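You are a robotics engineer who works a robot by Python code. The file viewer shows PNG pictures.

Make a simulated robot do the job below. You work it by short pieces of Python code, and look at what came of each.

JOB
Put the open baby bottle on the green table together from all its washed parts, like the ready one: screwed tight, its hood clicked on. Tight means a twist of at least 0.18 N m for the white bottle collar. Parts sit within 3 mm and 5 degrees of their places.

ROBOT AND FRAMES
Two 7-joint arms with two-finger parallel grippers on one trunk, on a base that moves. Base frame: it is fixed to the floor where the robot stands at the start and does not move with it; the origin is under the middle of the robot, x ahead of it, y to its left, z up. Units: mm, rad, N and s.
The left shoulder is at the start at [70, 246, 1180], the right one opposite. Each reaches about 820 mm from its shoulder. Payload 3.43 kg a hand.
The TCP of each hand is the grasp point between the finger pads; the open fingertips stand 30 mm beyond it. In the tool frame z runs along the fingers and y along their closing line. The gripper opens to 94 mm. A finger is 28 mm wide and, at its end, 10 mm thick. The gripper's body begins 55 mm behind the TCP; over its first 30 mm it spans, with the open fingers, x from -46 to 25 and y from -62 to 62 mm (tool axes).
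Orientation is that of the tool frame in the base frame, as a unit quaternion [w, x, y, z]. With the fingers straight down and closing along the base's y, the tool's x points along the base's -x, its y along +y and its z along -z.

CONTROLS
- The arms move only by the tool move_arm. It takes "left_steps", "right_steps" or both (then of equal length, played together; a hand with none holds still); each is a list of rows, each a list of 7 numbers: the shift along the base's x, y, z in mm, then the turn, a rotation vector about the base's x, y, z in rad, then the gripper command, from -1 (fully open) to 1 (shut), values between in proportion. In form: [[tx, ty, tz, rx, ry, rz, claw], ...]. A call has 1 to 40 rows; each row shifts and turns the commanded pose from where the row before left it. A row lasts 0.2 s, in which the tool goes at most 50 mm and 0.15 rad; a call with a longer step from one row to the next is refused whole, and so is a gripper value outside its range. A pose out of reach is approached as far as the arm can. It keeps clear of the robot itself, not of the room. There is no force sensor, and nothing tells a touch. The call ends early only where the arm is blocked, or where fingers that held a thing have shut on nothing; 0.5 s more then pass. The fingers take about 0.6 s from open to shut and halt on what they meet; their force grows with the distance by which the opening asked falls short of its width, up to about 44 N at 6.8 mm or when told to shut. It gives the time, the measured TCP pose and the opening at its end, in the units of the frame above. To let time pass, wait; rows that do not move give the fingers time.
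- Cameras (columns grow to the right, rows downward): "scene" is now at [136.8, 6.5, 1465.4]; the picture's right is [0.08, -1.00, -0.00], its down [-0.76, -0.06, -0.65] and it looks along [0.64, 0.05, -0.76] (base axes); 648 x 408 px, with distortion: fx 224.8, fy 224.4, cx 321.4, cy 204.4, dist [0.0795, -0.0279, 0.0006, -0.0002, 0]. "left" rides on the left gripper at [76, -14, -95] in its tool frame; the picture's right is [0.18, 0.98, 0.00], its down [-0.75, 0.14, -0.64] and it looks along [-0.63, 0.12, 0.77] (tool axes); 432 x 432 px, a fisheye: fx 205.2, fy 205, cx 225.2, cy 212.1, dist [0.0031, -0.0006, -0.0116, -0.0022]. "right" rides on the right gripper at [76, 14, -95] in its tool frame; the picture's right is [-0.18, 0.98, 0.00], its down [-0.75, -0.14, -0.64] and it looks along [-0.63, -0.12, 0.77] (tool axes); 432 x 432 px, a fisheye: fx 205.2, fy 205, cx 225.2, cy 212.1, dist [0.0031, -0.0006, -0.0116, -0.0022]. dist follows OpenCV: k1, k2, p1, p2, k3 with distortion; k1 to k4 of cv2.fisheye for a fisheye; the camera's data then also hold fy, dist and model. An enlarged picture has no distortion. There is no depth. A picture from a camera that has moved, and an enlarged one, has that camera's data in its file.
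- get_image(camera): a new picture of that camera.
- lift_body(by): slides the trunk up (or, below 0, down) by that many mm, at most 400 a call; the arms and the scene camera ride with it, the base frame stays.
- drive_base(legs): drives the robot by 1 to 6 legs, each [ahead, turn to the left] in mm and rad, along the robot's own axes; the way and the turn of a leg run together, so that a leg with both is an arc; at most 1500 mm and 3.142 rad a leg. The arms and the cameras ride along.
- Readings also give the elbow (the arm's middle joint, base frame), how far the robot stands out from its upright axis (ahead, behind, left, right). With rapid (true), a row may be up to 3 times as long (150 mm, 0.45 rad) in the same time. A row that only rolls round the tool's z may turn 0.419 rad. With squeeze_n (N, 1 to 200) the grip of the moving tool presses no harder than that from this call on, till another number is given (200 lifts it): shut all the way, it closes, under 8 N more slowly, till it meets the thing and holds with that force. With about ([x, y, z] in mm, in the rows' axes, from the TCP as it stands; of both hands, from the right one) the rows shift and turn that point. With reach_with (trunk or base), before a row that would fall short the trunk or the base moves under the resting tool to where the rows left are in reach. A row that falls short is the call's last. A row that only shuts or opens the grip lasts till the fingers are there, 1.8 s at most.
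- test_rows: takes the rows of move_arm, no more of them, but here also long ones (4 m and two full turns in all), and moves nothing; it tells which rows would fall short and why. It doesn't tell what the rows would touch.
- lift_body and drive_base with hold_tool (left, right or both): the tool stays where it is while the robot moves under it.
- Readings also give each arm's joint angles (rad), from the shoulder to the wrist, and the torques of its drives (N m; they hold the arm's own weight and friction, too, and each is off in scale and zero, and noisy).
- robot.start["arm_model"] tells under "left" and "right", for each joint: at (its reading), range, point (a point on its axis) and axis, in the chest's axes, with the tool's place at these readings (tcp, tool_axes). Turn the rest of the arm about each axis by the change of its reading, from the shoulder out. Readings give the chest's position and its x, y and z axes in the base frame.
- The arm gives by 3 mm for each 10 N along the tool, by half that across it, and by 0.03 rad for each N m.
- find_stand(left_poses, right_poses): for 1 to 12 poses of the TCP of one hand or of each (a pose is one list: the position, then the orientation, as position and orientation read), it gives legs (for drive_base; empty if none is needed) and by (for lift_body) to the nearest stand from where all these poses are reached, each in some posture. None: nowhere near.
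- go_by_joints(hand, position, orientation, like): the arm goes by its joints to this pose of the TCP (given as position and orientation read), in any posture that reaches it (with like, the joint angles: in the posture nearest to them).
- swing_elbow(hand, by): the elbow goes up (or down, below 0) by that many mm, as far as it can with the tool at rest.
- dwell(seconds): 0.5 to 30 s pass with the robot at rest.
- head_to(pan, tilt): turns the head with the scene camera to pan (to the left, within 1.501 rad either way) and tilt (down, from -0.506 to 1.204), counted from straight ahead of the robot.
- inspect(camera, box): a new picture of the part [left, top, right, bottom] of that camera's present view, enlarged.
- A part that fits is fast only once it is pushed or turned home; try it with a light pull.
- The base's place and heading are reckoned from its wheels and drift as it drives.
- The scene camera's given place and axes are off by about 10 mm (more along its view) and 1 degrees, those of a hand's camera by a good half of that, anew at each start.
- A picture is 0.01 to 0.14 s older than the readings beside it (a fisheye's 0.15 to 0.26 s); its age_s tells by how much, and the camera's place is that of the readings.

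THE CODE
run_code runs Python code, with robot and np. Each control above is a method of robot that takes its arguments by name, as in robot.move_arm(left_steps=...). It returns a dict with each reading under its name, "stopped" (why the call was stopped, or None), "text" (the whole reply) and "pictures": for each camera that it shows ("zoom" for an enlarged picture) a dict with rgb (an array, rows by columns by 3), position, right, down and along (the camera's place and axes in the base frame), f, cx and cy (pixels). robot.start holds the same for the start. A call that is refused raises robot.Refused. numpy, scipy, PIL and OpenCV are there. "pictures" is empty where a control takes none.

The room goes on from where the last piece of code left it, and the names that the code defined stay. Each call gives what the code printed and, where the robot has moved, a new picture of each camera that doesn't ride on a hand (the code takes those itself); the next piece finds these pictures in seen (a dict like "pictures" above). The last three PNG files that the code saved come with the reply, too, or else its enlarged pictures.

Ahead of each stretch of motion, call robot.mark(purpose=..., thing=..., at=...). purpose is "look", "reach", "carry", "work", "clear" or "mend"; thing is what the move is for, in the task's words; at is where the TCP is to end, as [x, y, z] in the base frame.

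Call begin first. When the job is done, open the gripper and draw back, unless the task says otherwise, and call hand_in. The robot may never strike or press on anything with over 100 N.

Request:
begin()

```text
The code runs in /workdir/runs/start0.
time_s: 0.0
left_position: [500.0, 135.1, 1183.5]
left_orientation: [0.0, 0.0, 1.0, 0.0]
left_gripper_width: 93.9
left_joint angles: [2.731, 0.201, 0.51, 1.571, 0.084, -1.559, 0.977]
left_joint torques: [12.27, 1.54, 2.88, -6.81, -0.04, 0.03, 0.13]
left_elbow: [209.6, 291.2, 1433.1]
right_position: [369.9, -209.7, 1178.3]
right_orientation: [0.001, -0.001, 1.0, 0.001]
right_gripper_width: 93.9
right_joint angles: [2.913, 0.864, 0.712, 2.138, -0.227, -1.803, 1.438]
right_joint torques: [8.06, -5.18, 3.22, -5.54, 0.02, -0.01, 0.05]
right_elbow: [138.6, -454.1, 1371.1]
trunk travel left (down, up): [-760.0, 80.0]
robot x, y, heading: [2.5, 2.1, -0.002]
stands out: [560.0, 272.0, 360.0, 532.0]
chest position: [-0.4, -0.3, 1181.1]
chest axes: [[1.0, 0.0, -0.0001], [0.0, 1.0, 0.0001], [0.0001, -0.0001, 1.0]]
head pan, tilt: [0.077, 0.869]
at 0 s; pictures: scene
```

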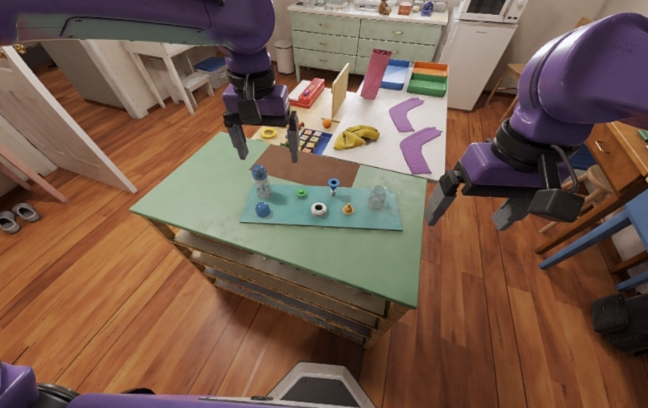

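```python
from PIL import Image
import cv2, json
print(robot.start.keys())
print(robot.start['arm_model'])
r=robot.inspect(camera='scene', box=[230,150,410,250])
z=r['pictures']['zoom']; print({k:(v if k!='rgb' else v.shape) for k,v in z.items()})
print(r['text'])
```

```text
dict_keys(['stopped', 'text', 'time_s', 'left_position', 'left_orientation', 'left_gripper_width', 'left_joint angles', 'left_joint torques', 'left_elbow', 'right_position', 'right_orientation', 'right_gripper_width', 'right_joint angles', 'right_joint torques', 'right_elbow', 'trunk travel left (down, up)', 'robot x, y, heading', 'stands out', 'chest position', 'chest axes', 'head pan, tilt', 'pictures', 'arm_model'])
{'left': {'at': [2.73196, 0.20106, 0.51016, 1.57062, 0.08343, -1.55945, 0.97721], 'range': [[-1.15192, 2.96706], [-0.40143, 2.56563], [-2.56563, 2.56563], [0.03491, 2.51327], [-2.86234, 2.86234], [-2.86234, 2.86234], [-3.00197, 3.00197]], 'point': [[69.9, 177.1, 0.1], [69.9, 246.4, 0.1], [103.8, 263.7, 78.1], [207.7, 290.0, 252.6], [309.1, 244.7, 251.7], [500.0, 135.9, 193.0], [500.1, 135.9, 138.0]], 'axis': [[0.0, -1.0, 0.0001], [-0.9173, 0.0, 0.3982], [-0.3902, -0.1998, -0.8988], [0.3786, 0.855, -0.3544], [-0.8394, 0.4785, 0.2579], [-0.7183, -0.4841, 0.4997], [-0.0008, 0.0002, 1.0]], 'slides': [False, False, False, False, False, False, False], 'tcp': [500.2, 135.8, 3.0], 'tool_axes': [[-1.0, 0.0003, -0.0008], [0.0003, 1.0, -0.0002], [0.0008, -0.0002, -1.0]]}, 'right': {'at': [2.9133, 0.86429, 0.71175, 2.13733, -0.22777, -1.80293, 1.43833], 'range': [[-1.15192, 2.96706], [-0.40143, 2.56563], [-2.56563, 2.56563], [0.03491, 2.51327], [-2.86234, 2.86234], [-2.86234, 2.86234], [-3.00197, 3.00197]], 'point': [[69.9, -177.0, 0.1], [69.9, -246.2, 0.1], [82.6, -312.3, 55.0], [137.6, -453.9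, 192.5], [223.1, -384.1, 205.2], [368.3, -209.9, 187.9], [368.4, -209.9, 132.9]], 'axis': [[0.0, -1.0, 0.0001], [0.9741, 0.0, -0.2262], [0.1469, -0.7606, 0.6324], [-0.5059, 0.4916, 0.7088], [0.6383, 0.766, -0.0757], [0.8594, -0.1125, -0.4987], [0.0018, 0.001, -1.0]], 'slides': [False, False, False, False, False, False, False], 'tcp': [368.7, -209.7, -2.1], 'tool_axes': [[-1.0, -0.0016, -0.0018], [-0.0016, 1.0, 0.001], [0.0018, 0.001, -1.0]]}}
{'position': array([ 136.8,    6.5, 1465.4]), 'right': array([ 7.590e-02, -9.971e-01, -1.000e-04]), 'down': array([-0.7618, -0.058 , -0.6453]), 'along': array([ 0.6434,  0.0491, -0.764 ]), 'f': 818.9, 'cx': 328.7, 'cy': 221.2, 'age_s': 0.024, 'rgb': (411, 648, 3)}
3.64 times; it has an f, cx and cy of its own
at 0 s; pictures: 002_zoom.png
```

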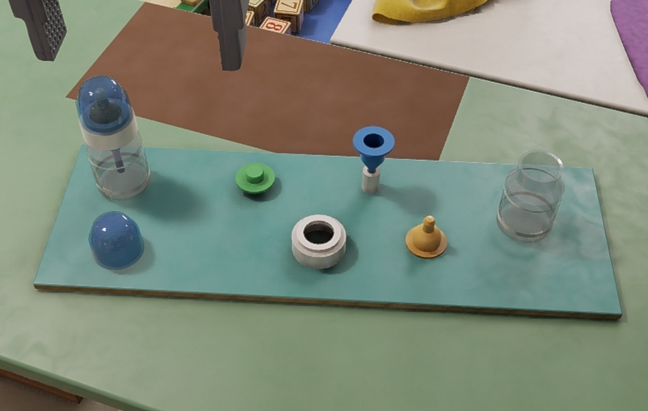

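```python
def zoom(cam, box, name=None):
    r=robot.inspect(camera=cam, box=[int(b) for b in box])
    z=r['pictures']['zoom']
    if name: Image.fromarray(z['rgb']).save(name)
    return z
Z1=zoom('scene',[235,158,299,222],'z1.png')
Z2=zoom('scene',[290,168,354,222],'z2.png')
Z3=zoom('scene',[335,172,399,226],'z3.png')
for z in (Z1,Z2,Z3): print({k:(v if k!='rgb' else v.shape) for k,v in z.items()})
```

```text
{'position': array([ 136.8,    6.5, 1465.4]), 'right': array([ 7.590e-02, -9.971e-01, -1.000e-04]), 'down': array([-0.7618, -0.058 , -0.6453]), 'along': array([ 0.6434,  0.0491, -0.764 ]), 'f': 1443.2, 'cx': 670.0, 'cy': 297.4, 'age_s': 0.024, 'rgb': (411, 648, 3)}
{'position': array([ 136.8,    6.5, 1465.4]), 'right': array([ 7.590e-02, -9.971e-01, -1.000e-04]), 'down': array([-0.7618, -0.058 , -0.6453]), 'along': array([ 0.6434,  0.0491, -0.764 ]), 'f': 1708.5, 'cx': 319.5, 'cy': 276.6, 'age_s': 0.024, 'rgb': (411, 648, 3)}
{'position': array([ 136.8,    6.5, 1465.4]), 'right': array([ 7.590e-02, -9.971e-01, -1.000e-04]), 'down': array([-0.7618, -0.058 , -0.6453]), 'along': array([ 0.6434,  0.0491, -0.764 ]), 'f': 1708.5, 'cx': -20.1, 'cy': 246.4, 'age_s': 0.024, 'rgb': (411, 648, 3)}
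at 0 s; pictures: z1.png, z2.png, z3.png
```

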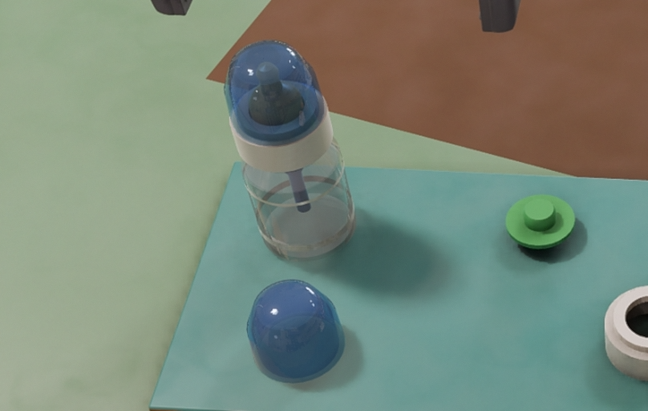

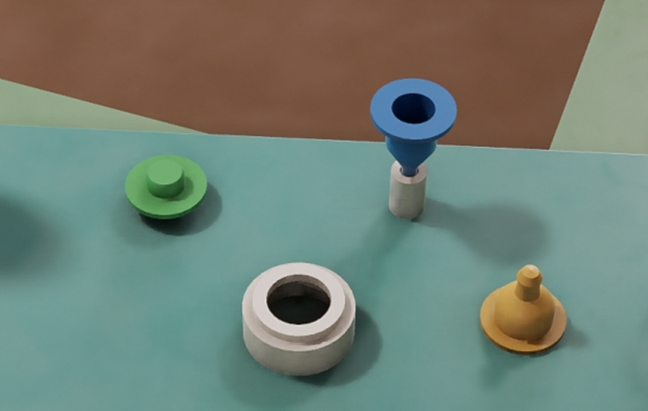

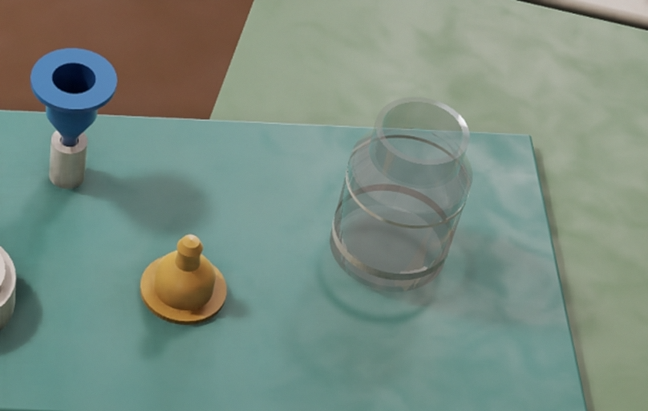

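```python
def pic(cam,name=None):
    r=robot.get_image(camera=cam); p=r['pictures'][cam]
    if name: Image.fromarray(p['rgb']).save(name)
    return p
L0=pic('left','l0.png'); R0=pic('right','r0.png')
for z in (L0,R0): print({k:(v if k!='rgb' else v.shape) for k,v in z.items()})
```

```text
{'position': array([ 424.6,  121.6, 1278.4]), 'right': array([-1.837e-01,  9.830e-01, -9.000e-04]), 'down': array([0.7529, 0.1413, 0.6428]), 'along': array([ 0.632 ,  0.1174, -0.7661]), 'f': 205.2, 'cx': 225.2, 'cy': 212.1, 'fy': 205.0, 'dist': array([ 0.0031, -0.0006, -0.0116, -0.0022]), 'model': 'fisheye', 'age_s': 0.187, 'rgb': (432, 432, 3)}
{'position': array([ 291.5, -195.3, 1272.5]), 'right': array([0.1818, 0.9833, 0.001 ]), 'down': array([ 0.7535, -0.14  ,  0.6423]), 'along': array([ 0.6317, -0.116 , -0.7664]), 'f': 205.2, 'cx': 225.2, 'cy': 212.1, 'fy': 205.0, 'dist': array([ 0.0031, -0.0006, -0.0116, -0.0022]), 'model': 'fisheye', 'age_s': 0.243, 'rgb': (432, 432, 3)}
at 0 s; pictures: l0.png, r0.png
```

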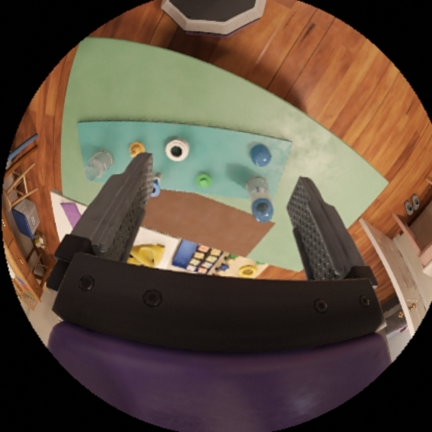

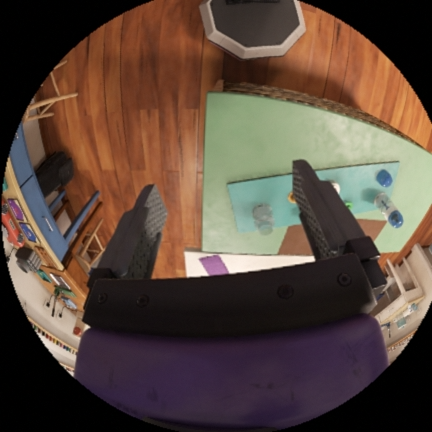

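```python
ZL1=zoom('left',[70,110,200,210],'zl1.png')
ZL2=zoom('left',[180,125,300,235],'zl2.png')
ZR1=zoom('right',[220,165,310,250],'zr1.png')
for z in (ZL1,ZL2,ZR1): print({k:(v if k!='rgb' else v.shape) for k,v in z.items()})
```

```text
{'position': array([ 424.6,  121.6, 1278.4]), 'right': array([-1.837e-01,  9.830e-01, -9.000e-04]), 'down': array([0.7529, 0.1413, 0.6428]), 'along': array([ 0.632 ,  0.1174, -0.7661]), 'f': 453.7, 'cx': 487.8, 'cy': 378.9, 'age_s': 0.187, 'rgb': (432, 432, 3)}
{'position': array([ 424.6,  121.6, 1278.4]), 'right': array([-1.837e-01,  9.830e-01, -9.000e-04]), 'down': array([0.7529, 0.1413, 0.6428]), 'along': array([ 0.632 ,  0.1174, -0.7661]), 'f': 668.8, 'cx': 159.2, 'cy': 335.5, 'age_s': 0.187, 'rgb': (432, 432, 3)}
{'position': array([ 291.5, -195.3, 1272.5]), 'right': array([0.1818, 0.9833, 0.001 ]), 'down': array([ 0.7535, -0.14  ,  0.6423]), 'along': array([ 0.6317, -0.116 , -0.7664]), 'f': 913.6, 'cx': 23.4, 'cy': 238.9, 'age_s': 0.243, 'rgb': (432, 432, 3)}
at 0 s; pictures: zl1.png, zl2.png, zr1.png
```

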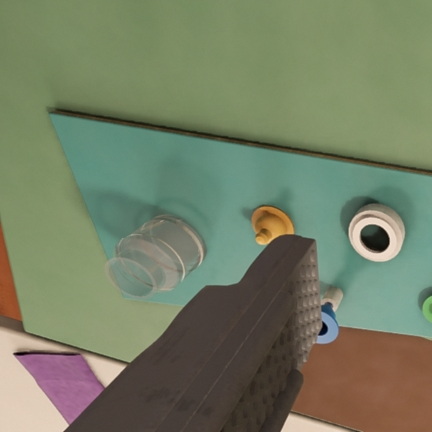

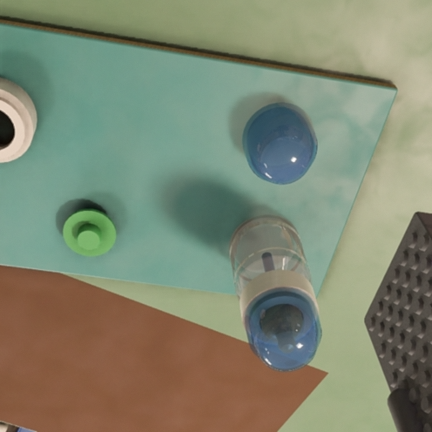

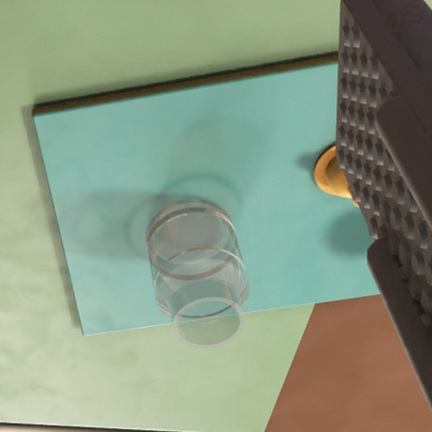

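```python
Z0=r['pictures']['zoom']
def ray(p,u,v):
    fy=p.get('fy',p['f'])
    if 'dist' in p:
        K=np.array([[p['f'],0,p['cx']],[0,fy,p['cy']],[0,0,1.]])
        pt=np.array([[[u,v]]],float)
        if p.get('model')=='fisheye': x,y=cv2.fisheye.undistortPoints(pt,K,np.array(p['dist']))[0,0]
        else: x,y=cv2.undistortPoints(pt,K,np.array(p['dist']))[0,0]
    else: x,y=(u-p['cx'])/p['f'],(v-p['cy'])/fy
    d=x*np.array(p['right'])+y*np.array(p['down'])+np.array(p['along'])
    return np.array(p['position'],float), d/np.linalg.norm(d)
def proj(p,X):
    X=np.atleast_2d(X)-p['position']
    c=np.stack([X@p['right'],X@p['down'],X@p['along']],1)
    fy=p.get('fy',p['f'])
    if 'dist' in p:
        K=np.array([[p['f'],0,p['cx']],[0,fy,p['cy']],[0,0,1.]])
        if p.get('model')=='fisheye': return cv2.fisheye.projectPoints(c[None],np.zeros(3),np.zeros(3),K,np.array(p['dist']))[0][0]
        return cv2.projectPoints(c,np.zeros(3),np.zeros(3),K,np.array(p['dist']))[0][:,0]
    return np.stack([p['cx']+p['f']*c[:,0]/c[:,2],p['cy']+fy*c[:,1]/c[:,2]],1)
def tri(*obs):
    A=np.zeros((3,3));b=np.zeros(3);rs=[]
    for p,u,v in obs:
        o,d=ray(p,u,v);M=np.eye(3)-np.outer(d,d);A+=M;b+=M@o;rs.append((o,M))
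    X=np.linalg.solve(A,b)
    return X.round(1),[round(float(np.linalg.norm(M@(X-o))),1) for o,M in rs]
def onz(p,u,v,z):
    o,d=ray(p,u,v);return o+d*(z-o[2])/d[2]
print('NR',tri((Z0,621,316),(ZL1,49,113),(ZR1,33,115)),tri((ZL1,49,113),(ZR1,33,115)))
print('NL',tri((Z0,34,285),(ZL2,397,89)))
print('FR',tri((Z0,594,169),(ZR1,83,335)))
print('teat top',tri((Z2,529,271),(ZL1,261,239)))
print('collar',tri((Z2,299,298),(ZL1,375,238)))
print('green',tri((Z2,165,173),(ZL2,88,238)))
print('rim',tri((Z3,421,130),(ZL1,130,276),(ZR1,209,322)),tri((ZL1,130,276),(ZR1,209,322)))
```

```text
NR (array([ 570.3, -235.4,  832. ]), [7.9, 2.0, 6.1]) (array([ 570. , -240.8,  826.1]), [0.5, 0.5])
NL (array([540.4, 293.7, 874.8]), [5.0, 5.0])
FR (array([ 792.7, -241.7,  795.8]), [5.6, 5.6])
teat top (array([621.3, -45.8, 898.2]), [3.2, 3.2])
collar (array([601.6,  52.4, 896.4]), [2.0, 2.0])
green (array([657.2, 116.9, 911.4]), [1.7, 1.7])
rim (array([ 672.1, -154.4,  913.8]), [10.6, 4.4, 6.6]) (array([ 670.9, -158.7,  908.2]), [0.0, 0.0])
at 0 s; pictures: none, as the robot has not moved
```

```python
S0=pic('scene')
G1=zoom('scene',[190,50,330,170],'g1.png')
G2=zoom('scene',[410,90,610,240],'g2.png')
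G3=zoom('scene',[120,120,460,408],'g3.png')
for uv in [(417,307),(131,210),(427,179),(222,132)]:
    print(onz(S0,*uv,840).round())
print(tri((S0,417,307),(R0,207,93)))
```

```text
[ 336. -226.  840.]
[589. 696. 840.]
[ 827. -360.  840.]
[1088.  565.  840.]
(array([ 341.2, -239.4,  811.8]), [5.4, 5.4])
at 0 s; pictures: g1.png, g2.png, g3.png
```

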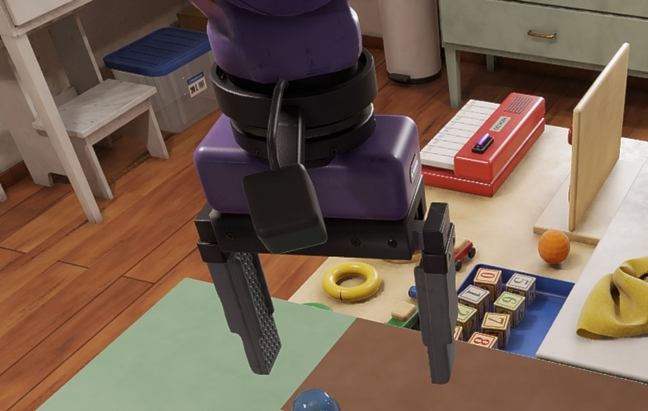

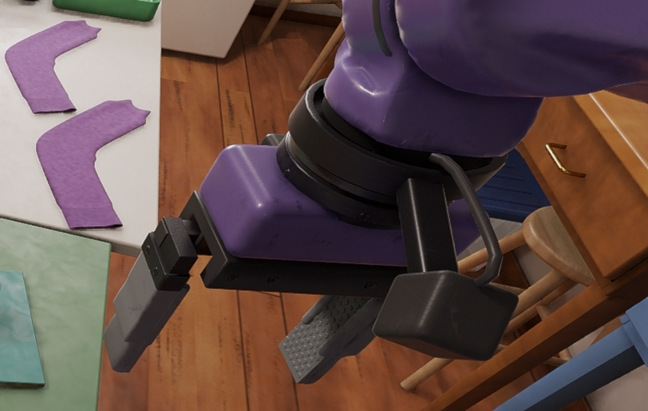

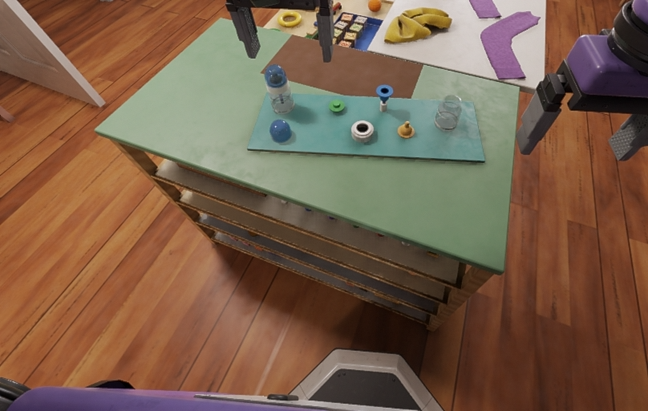

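```python
def sheet(ps,name,cols=2,scale=1):
    ims=[p['rgb'] if isinstance(p,dict) else p for p in ps]
    if scale!=1: ims=[cv2.resize(i,None,fx=scale,fy=scale,interpolation=cv2.INTER_CUBIC) for i in ims]
    h=max(i.shape[0] for i in ims);w=max(i.shape[1] for i in ims)
    rows=(len(ims)+cols-1)//cols
    out=np.zeros((rows*h,cols*w,3),np.uint8)
    for k,i in enumerate(ims): out[k//cols*h:k//cols*h+i.shape[0],k%cols*w:k%cols*w+i.shape[1]]=i
    Image.fromarray(out).save(name)
def bright(im,g=0.6): return (255*(im/255.)**g).astype(np.uint8)
FL1=zoom('left',[60,140,190,270]);FL2=zoom('left',[260,165,390,295])
FR1=zoom('right',[75,175,195,295]);FR2=zoom('right',[265,150,395,280])
sheet([bright(p['rgb']) for p in (FL1,FL2)],'f1.png',scale=2)
sheet([bright(p['rgb']) for p in (FR1,FR2)],'f2.png',scale=2)
```

```text
at 0 s; pictures: f1.png, f2.png
```

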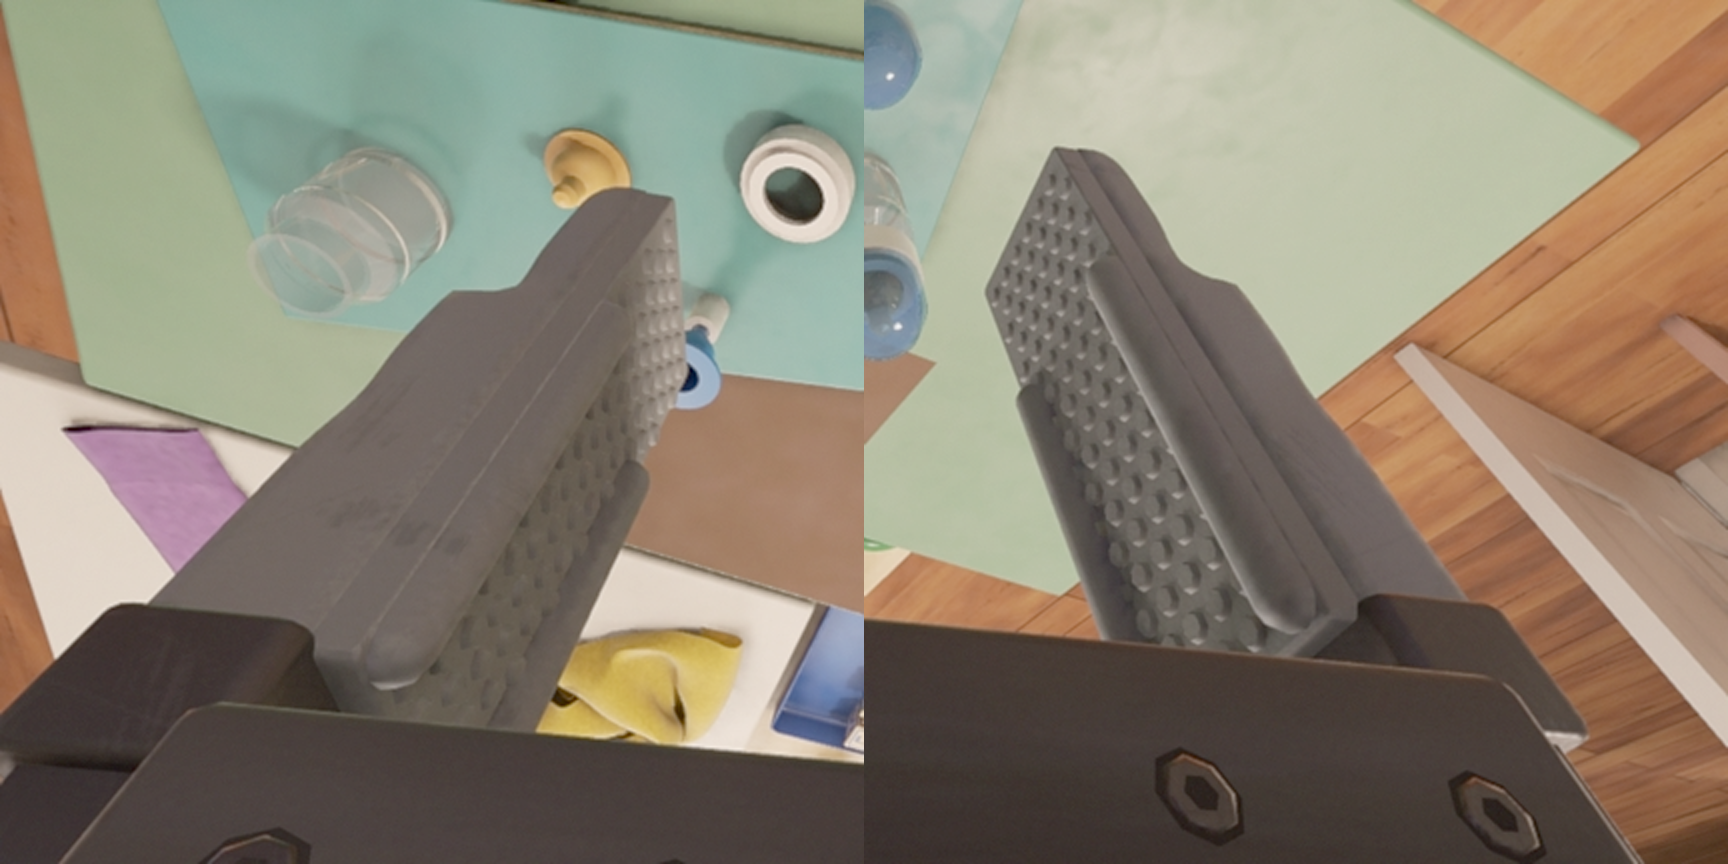

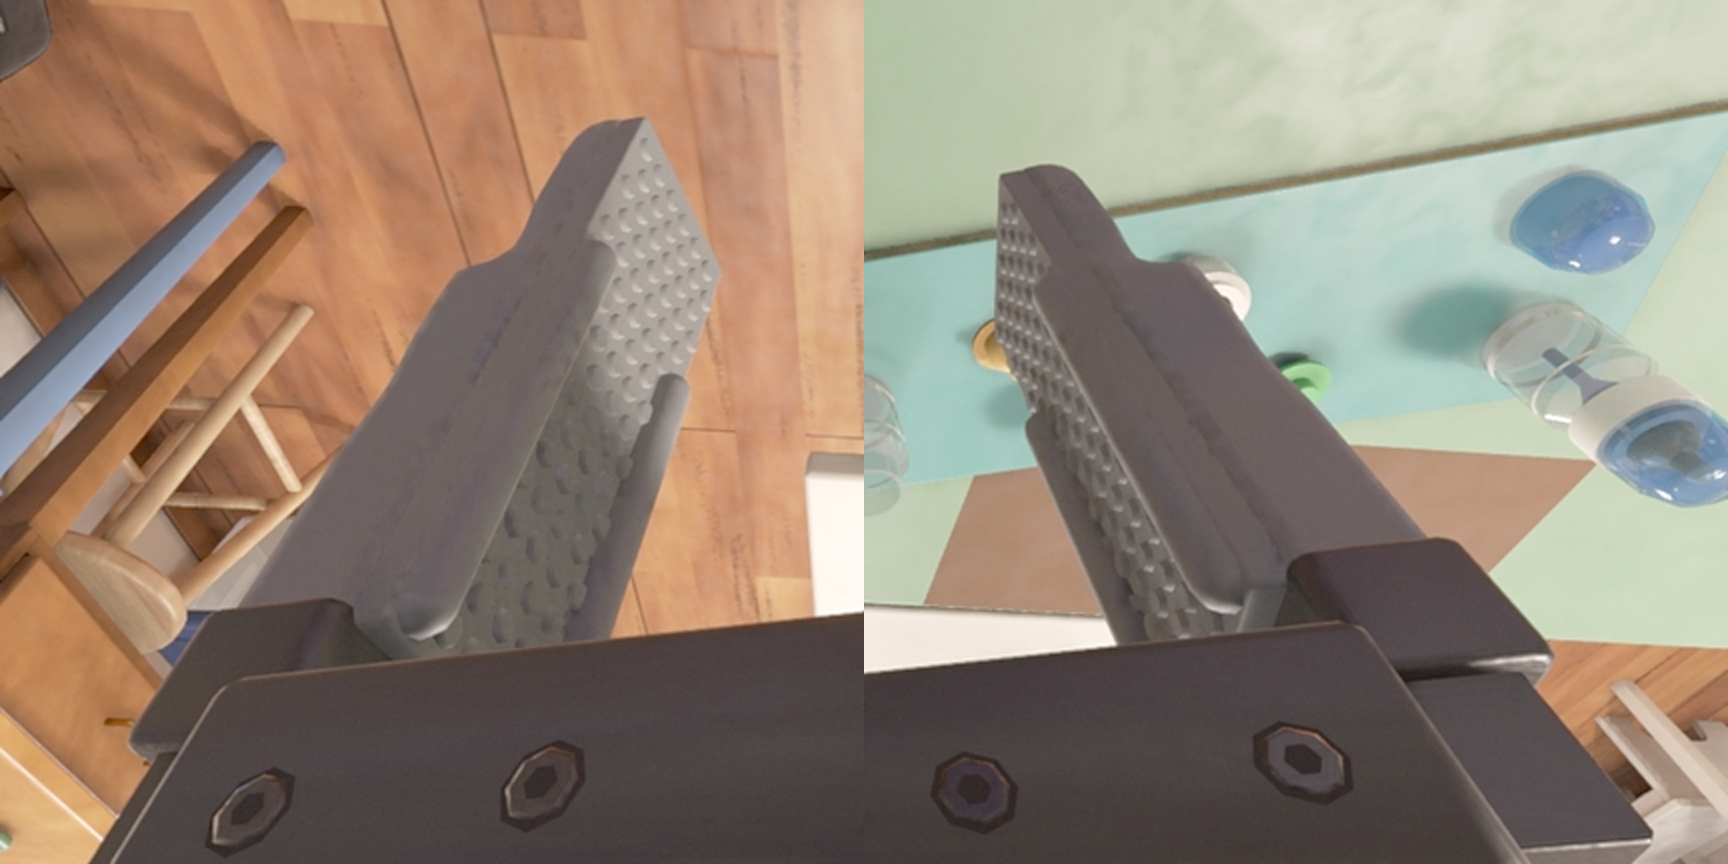

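```python
from scipy.spatial.transform import Rotation as Rot
from scipy.optimize import least_squares
def q2R(q): return Rot.from_quat([q[1],q[2],q[3],q[0]]).as_matrix()
def R2q(R):
    q=Rot.from_matrix(R).as_quat(); return [float(q[3]),float(q[0]),float(q[1]),float(q[2])]
ST=dict(robot.start)
def zc(cam,u,v,half=14):
    z=zoom(cam,[u-half,v-half*(0.63 if cam=='scene' else 1),u+half,v+half*(0.63 if cam=='scene' else 1)]); z['cam']=cam; return z
for p,c in [(Z0,'scene'),(Z1,'scene'),(Z2,'scene'),(Z3,'scene'),(S0,'scene'),(G1,'scene'),(G2,'scene'),(G3,'scene'),(L0,'left'),(ZL1,'left'),(ZL2,'left'),(FL1,'left'),(FL2,'left'),(R0,'right'),(ZR1,'right'),(FR1,'right'),(FR2,'right')]: p['cam']=c
A={}
A['s_NR']=zc('scene',402,230);A['s_NL']=zc('scene',240,222);A['s_FR']=zc('scene',395,190);A['s_TR']=zc('scene',417,305);A['s_TL']=zc('scene',133,209);A['s_base']=zc('scene',322,370,40)
A['l_NR']=zc('left',79,122);A['l_NL']=zc('left',292,141);A['l_TR']=zc('left',83,39);A['l_TL']=zc('left',386,183);A['l_base']=zc('left',212,26,25);A['l_FR']=zc('left',90,178)
A['r_NR']=zc('right',228,183);A['r_NL']=zc('right',400,162);A['r_FR']=zc('right',238,232);A['r_TR']=zc('right',208,94);A['r_base']=zc('right',255,45,40)
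sheet([A[k] for k in A if k[0]=='s'],'a.png',cols=3)
sheet([A[k] for k in A if k[0]=='l'],'b.png',cols=3)
sheet([A[k] for k in A if k[0]=='r'],'c.png',cols=3)
print({k:A[k]['f'] for k in A})
```

```text
{'s_NR': 3486.3, 's_NL': 3486.3, 's_FR': 3486.3, 's_TR': 3486.3, 's_TL': 3486.3, 's_base': 1870.9, 'l_NR': 1252.4, 'l_NL': 1611.5, 'l_TR': 375.7, 'l_TL': 1414.0, 'l_base': 557.8, 'l_FR': 1611.5, 'r_NR': 1611.5, 'r_NL': 1073.5, 'r_FR': 1611.5, 'r_TR': 1611.5, 'r_base': 394.1}
at 0 s; pictures: a.png, b.png, c.png
```

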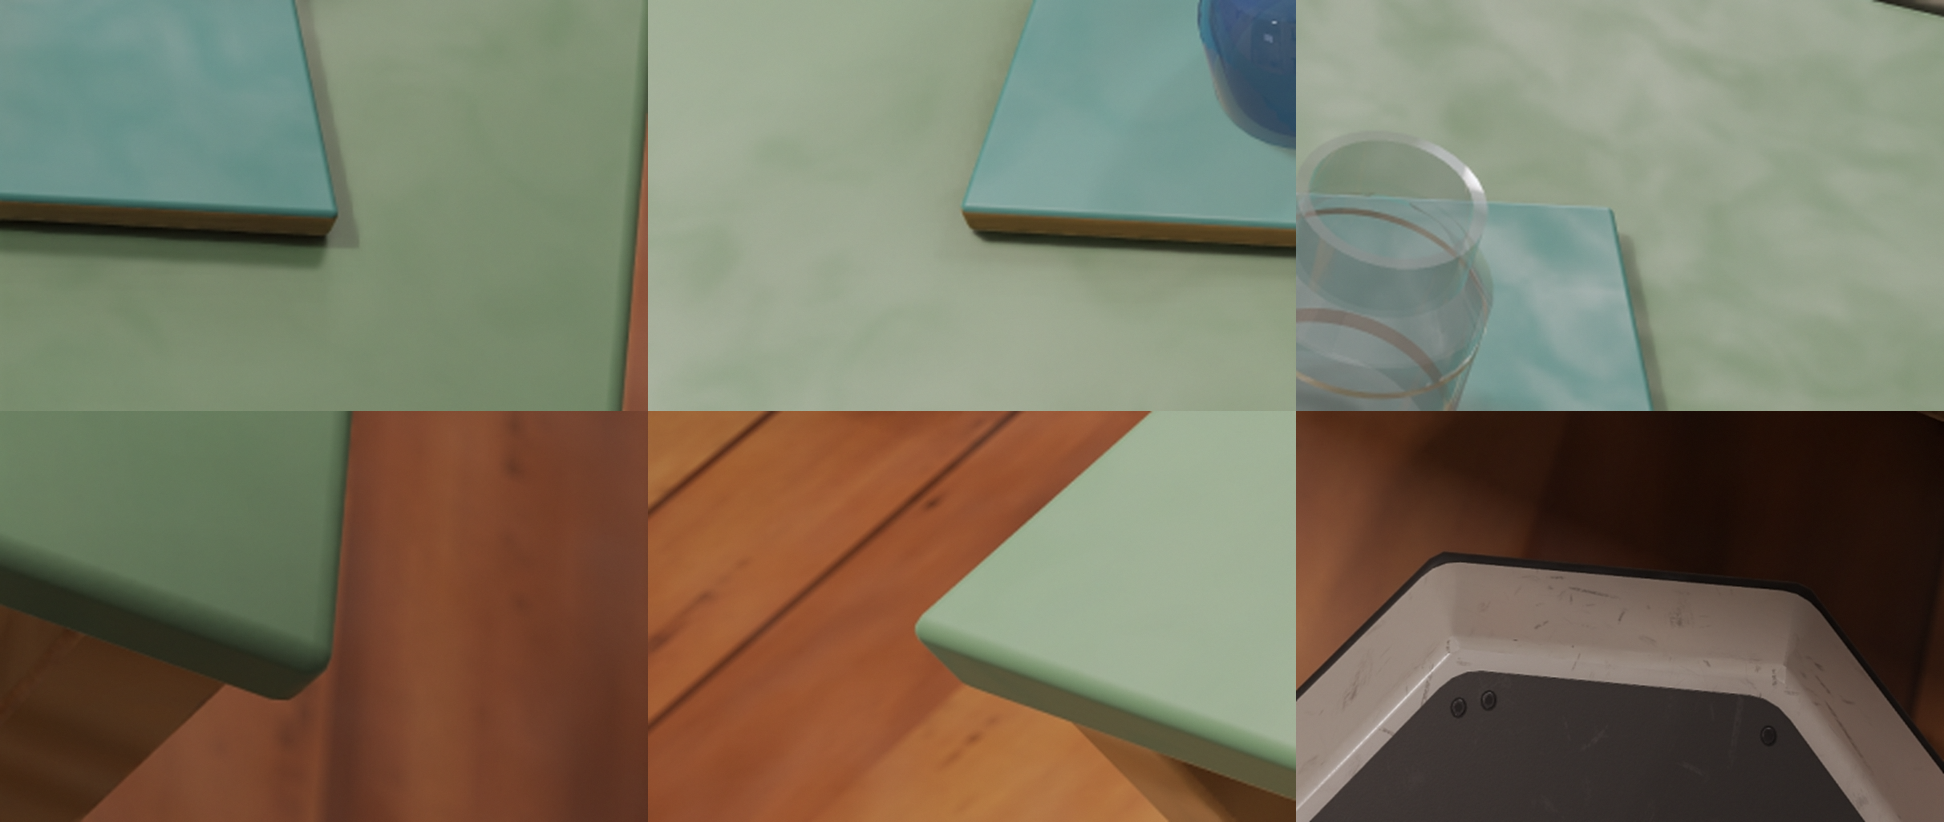

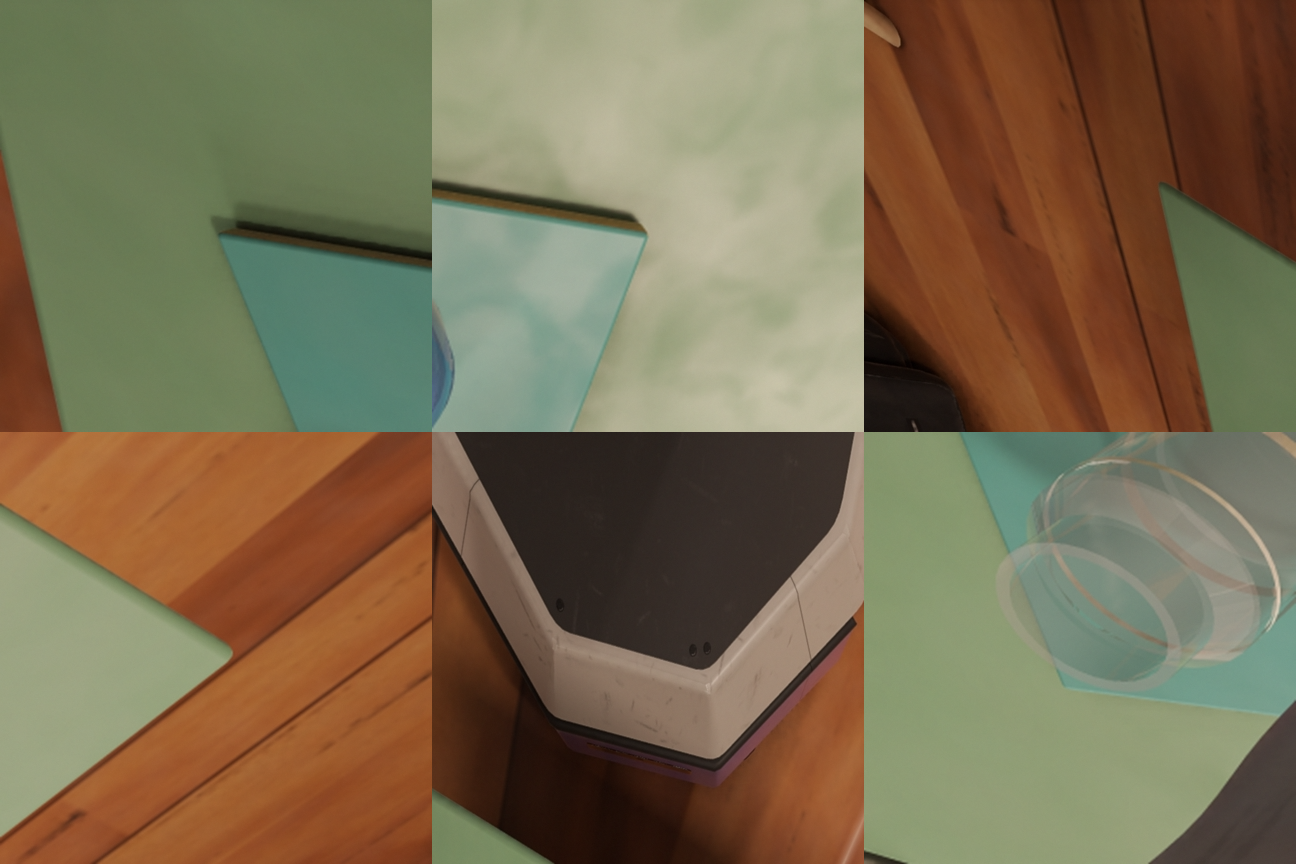

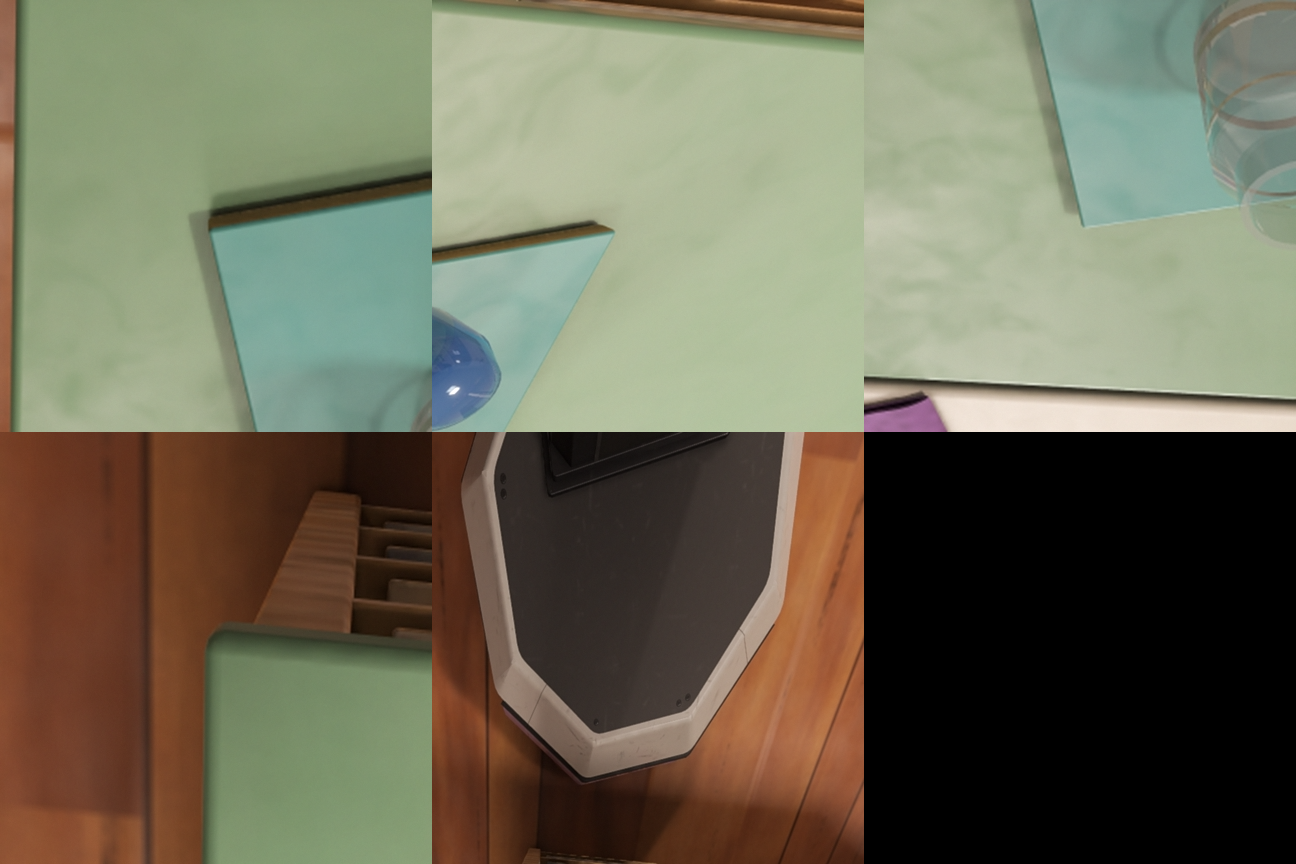

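```python
CAMS=['scene','left','right']
def corr(p,c):
    # c: 6-vector (rotvec in camera axes, shift in camera axes)
    R=np.stack([p['right'],p['down'],p['along']],1)
    U,_,Vt=np.linalg.svd(R);R=U@Vt
    R2=R@Rot.from_rotvec(c[:3]).as_matrix()
    q=dict(p);q['position']=np.array(p['position'])+R@c[3:];q['right'],q['down'],q['along']=R2.T
    return q
obs=[ # name, pic, u,v, sigma(px)
('NR',A['s_NR'],336,215,2),('NL',A['s_NL'],315,210,2),('FR',A['s_FR'],317,209,2),('TR',A['s_TR'],330,251,10),('TL',A['s_TL'],265,216,10),
('s1',A['s_base'],163,296,1.5),('s2',A['s_base'],193,289,1.5),('s3',A['s_base'],472,324,1.5),
('NR',A['l_NR'],219,235,1.5),('NL',A['l_NL'],215,234,1.5),('TR',A['l_TR'],296,184,4),('TL',A['l_TL'],235,223,5),('FR',A['l_FR'],200,256,3),
('s3',A['l_base'],128,173,1),('s2',A['l_base'],261,218,1),('s1',A['l_base'],275,216,1),
('NR',A['r_NR'],209,230,1.5),('NL',A['r_NL'],181,231,1.5),('FR',A['r_FR'],220,227,1.5),('TR',A['r_TR'],207,208,6),
('s3',A['r_base'],164,289,1),('s2',A['r_base'],247,270,1),('s1',A['r_base'],256,265,1),
('teat',Z2,529,272,2),('teat',FL1,562/2,198/2,1.5),('collar',Z2,299,298,1.5),('collar',FL1,794/2,196/2,1),('green',Z2,165,173,1.5),('green',ZL2,88,238,1),
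('rim',A['s_FR'],98,199,3),('rim',A['l_FR'],225,184,2),('rim',ZR1,209,322,1.5),
]
TP={h:(np.array(ST[h+'_position']),q2R(ST[h+'_orientation'])) for h in ('left','right')}
fobs=[ # hand, sx, sy, pic,u,v,sig
('left',1,-1,FL1,672/2,197/2,1),('left',-1,-1,FL1,686/2,370/2,3),('left',1,1,FL2,193/2,148/2,1),('left',-1,1,FL2,122/2,292/2,1),
('right',1,-1,FR1,646/2,117/2,1),('right',-1,-1,FR1,722/2,271/2,1),('right',1,1,FR2,137/2,173/2,1),('right',-1,1,FR2,131/2,338/2,3),
('right',-1,-1,G2,279,346,2),('right',1,-1,G2,297,383,2),('left',-1,1,G1,280,345,2),('left',1,1,G1,269,374,2),('left',1,-1,G1,432,383,2)]
names=sorted({o[0] for o in obs})
X0=np.array([tri(*[(o[1],o[2],o[3]) for o in obs if o[0]==n])[0] for n in names])
def res(x,det=False):
    C=dict(zip(CAMS,x[:18].reshape(3,6)));fw,fy,fz=x[18:21];P=dict(zip(names,x[21:].reshape(-1,3)))
    r=[]
    for n,p,u,v,s in obs:
        e=(proj(corr(p,C[p['cam']]),P[n])[0]-[u,v]); r+=list(e/s)
        if det: print(n,p['cam'],e.round(1))
    for h,sx,sy,p,u,v,s in fobs:
        X=TP[h][0]+TP[h][1]@np.array([sx*fw,sy*fy,fz]); e=proj(corr(p,C[p['cam']]),X)[0]-[u,v]; r+=list(e/s)
        if det: print(h,sx,sy,p['cam'],e.round(1))
    for c in CAMS:
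        k=1 if c=='scene' else .6
        r+=list(C[c][:3]/(0.012*k))+list(C[c][3:]/(8*k))
    r+=[(fw-13)/2,(fy-47)/1,(fz-30)/1,(P['NR'][2]-P['NL'][2])/.3,(P['NR'][2]-P['FR'][2])/.5,(P['TR'][2]-P['TL'][2])/2]
    return np.array(r)
sol=least_squares(res,np.r_[np.zeros(18),13,47,30,X0.ravel()],x_scale='jac')
res(sol.x,True)
CAL=dict(zip(CAMS,sol.x[:18].reshape(3,6)))
np.set_printoptions(suppress=True,precision=4,linewidth=160)
print(CAL,sol.x[18:21],sol.cost)
cov=np.linalg.inv(sol.jac.T@sol.jac);sd=np.sqrt(np.diag(cov))
for n,X,s in zip(names,sol.x[21:].reshape(-1,3),sd[21:].reshape(-1,3)): print(n,X.round(1),s.round(1))
```

```text
NR scene [ 1.1 -0.2]
NL scene [ 0.4 -0.6]
FR scene [-0.6 -0.5]
TR scene [-0.7  3. ]
TL scene [-0.2  0. ]
s1 scene [-0.1 -0.2]
s2 scene [-0.2  0.1]
s3 scene [0.3 0.1]
NR left [ 0.4 -0.2]
NL left [0.1 0.1]
TR left [-0.5  0. ]
TL left [-0.1 -0. ]
FR left [ 0.3 -0.6]
s3 left [ 0.2 -0.1]
s2 left [-0.1 -0.1]
s1 left [-0.1  0.1]
NR right [ 0.6 -0. ]
NL right [ 0.1 -0.7]
FR right [-0.7 -0.2]
TR right [0.6 1.4]
s3 right [0.3 0.3]
s2 right [-0.1  0.3]
s1 right [-0.2 -0.3]
teat scene [ 0.1 -0.1]
teat left [ 0.1 -0.1]
collar scene [-0.4  0.3]
collar left [-0.4  0.2]
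green scene [-0.1  0.1]
green left [-0.1  0.1]
rim scene [-1.4  1.4]
rim left [-0.5  0.7]
rim right [-0.3  0.1]
left 1 -1 left [ 0.5 -0.4]
left -1 -1 left [-0.4  1.1]
left 1 1 left [-0.4 -0.3]
left -1 1 left [-0.1  0.5]
right 1 -1 right [ 0.2 -0.4]
right -1 -1 right [-0.6 -0.1]
right 1 1 right [0.3 1. ]
right -1 1 right [ 0.3 -3.7]
right -1 -1 scene [-0.4 -0.7]
right 1 -1 scene [0.1 0.4]
left -1 1 scene [0.9 0. ]
left 1 1 scene [-1.2  0.3]
left 1 -1 scene [0.7 0.5]
{'scene': array([-0.0112,  0.0069, -0.0043,  2.2384,  8.3193,  9.6429]), 'left': array([-0.0023, -0.0019,  0.0093, -0.4887, -1.5763, 11.7082]), 'right': array([ 0.0048, -0.0007,  0.0006,  0.0002, -0.7067,  2.9787])} [13.6951 48.2825 29.2479] 11.715130944848775
FR [ 762.4 -238.9  811.6] [3.  1.1 3.1]
NL [565.1 313.  811.5] [1.8 2.  3.1]
NR [ 575.5 -242.2  811.5] [2.1 1.  3.1]
TL [596.9 713.5 800.8] [3.  6.2 4. ]
TR [ 335.7 -244.3  800.8] [1.8 1.5 3.8]
collar [630.   46.  837.4] [2.7 1.  4. ]
green [703.7 118.1 836.9] [3.6 1.2 4.8]
rim [ 677.4 -158.6  897.1] [2.1 0.9 2.7]
s1 [180.6  77.4 260.3] [3.5 1.8 8.7]
s2 [184.4  62.6 260.3] [3.5 1.7 8.7]
s3 [181.  -79.7 260.8] [3.5 1.4 8.9]
teat [643.6 -58.9 850.5] [3.2 1.3 4.3]
at 0 s; pictures: none, as the robot has not moved
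```

```python
def C(p): return corr(p,CAL[p['cam']])
print('base',tri((C(A['s_base']),147,141),(C(A['l_base']),290,333),(C(A['r_base']),258,323)),tri((C(A['s_base']),512,175),(C(A['l_base']),121,293),(C(A['r_base']),153,350)))
def zat(cam,full,X,half):
    u,v=proj(C(full),np.array(X,float))[0]; return zc(cam,round(u),round(v),half)
print('hood',onz(C(Z1),296,340,820),'blue',onz(C(Z2),406,207,811.5),'ready',onz(C(Z1),307,218,811.5))
B={}
for n,X,h in [('bottle',[677,-158,855],22),('teat',[643,-59,828],14),('collar',[630,46,825],14),('green',[704,118,825],14),('blue',[713,-3,850],18),('hood',[612,250,830],14),('ready',[700,275,880],32)]:
    B['s_'+n]=zat('scene',S0,X,h);B['l_'+n]=zat('left',L0,X,h)
sheet([B['s_'+n] for n in ['bottle','teat','collar','green','blue','hood']],'a.png',cols=3)
sheet([B['l_'+n] for n in ['bottle','teat','collar','green','blue','hood']],'b.png',cols=3)
B['r_ready']=zat('right',R0,[700,275,880],22)
sheet([B['s_ready'],B['l_ready'],B['r_ready']],'c.png',cols=2,scale=1.5)
```

```text
base (array([250.3, 103.8, 191.7]), [4.6, 5.1, 1.5]) (array([ 252.1, -103.3,  188.3]), [2.2, 0.8, 1.5])
hood [610.7498 242.3399 820.    ] blue [714.0042  -1.292  811.5   ] ready [709.1103 261.1604 811.5   ]
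at 0 s; pictures: a.png, b.png, c.png
```

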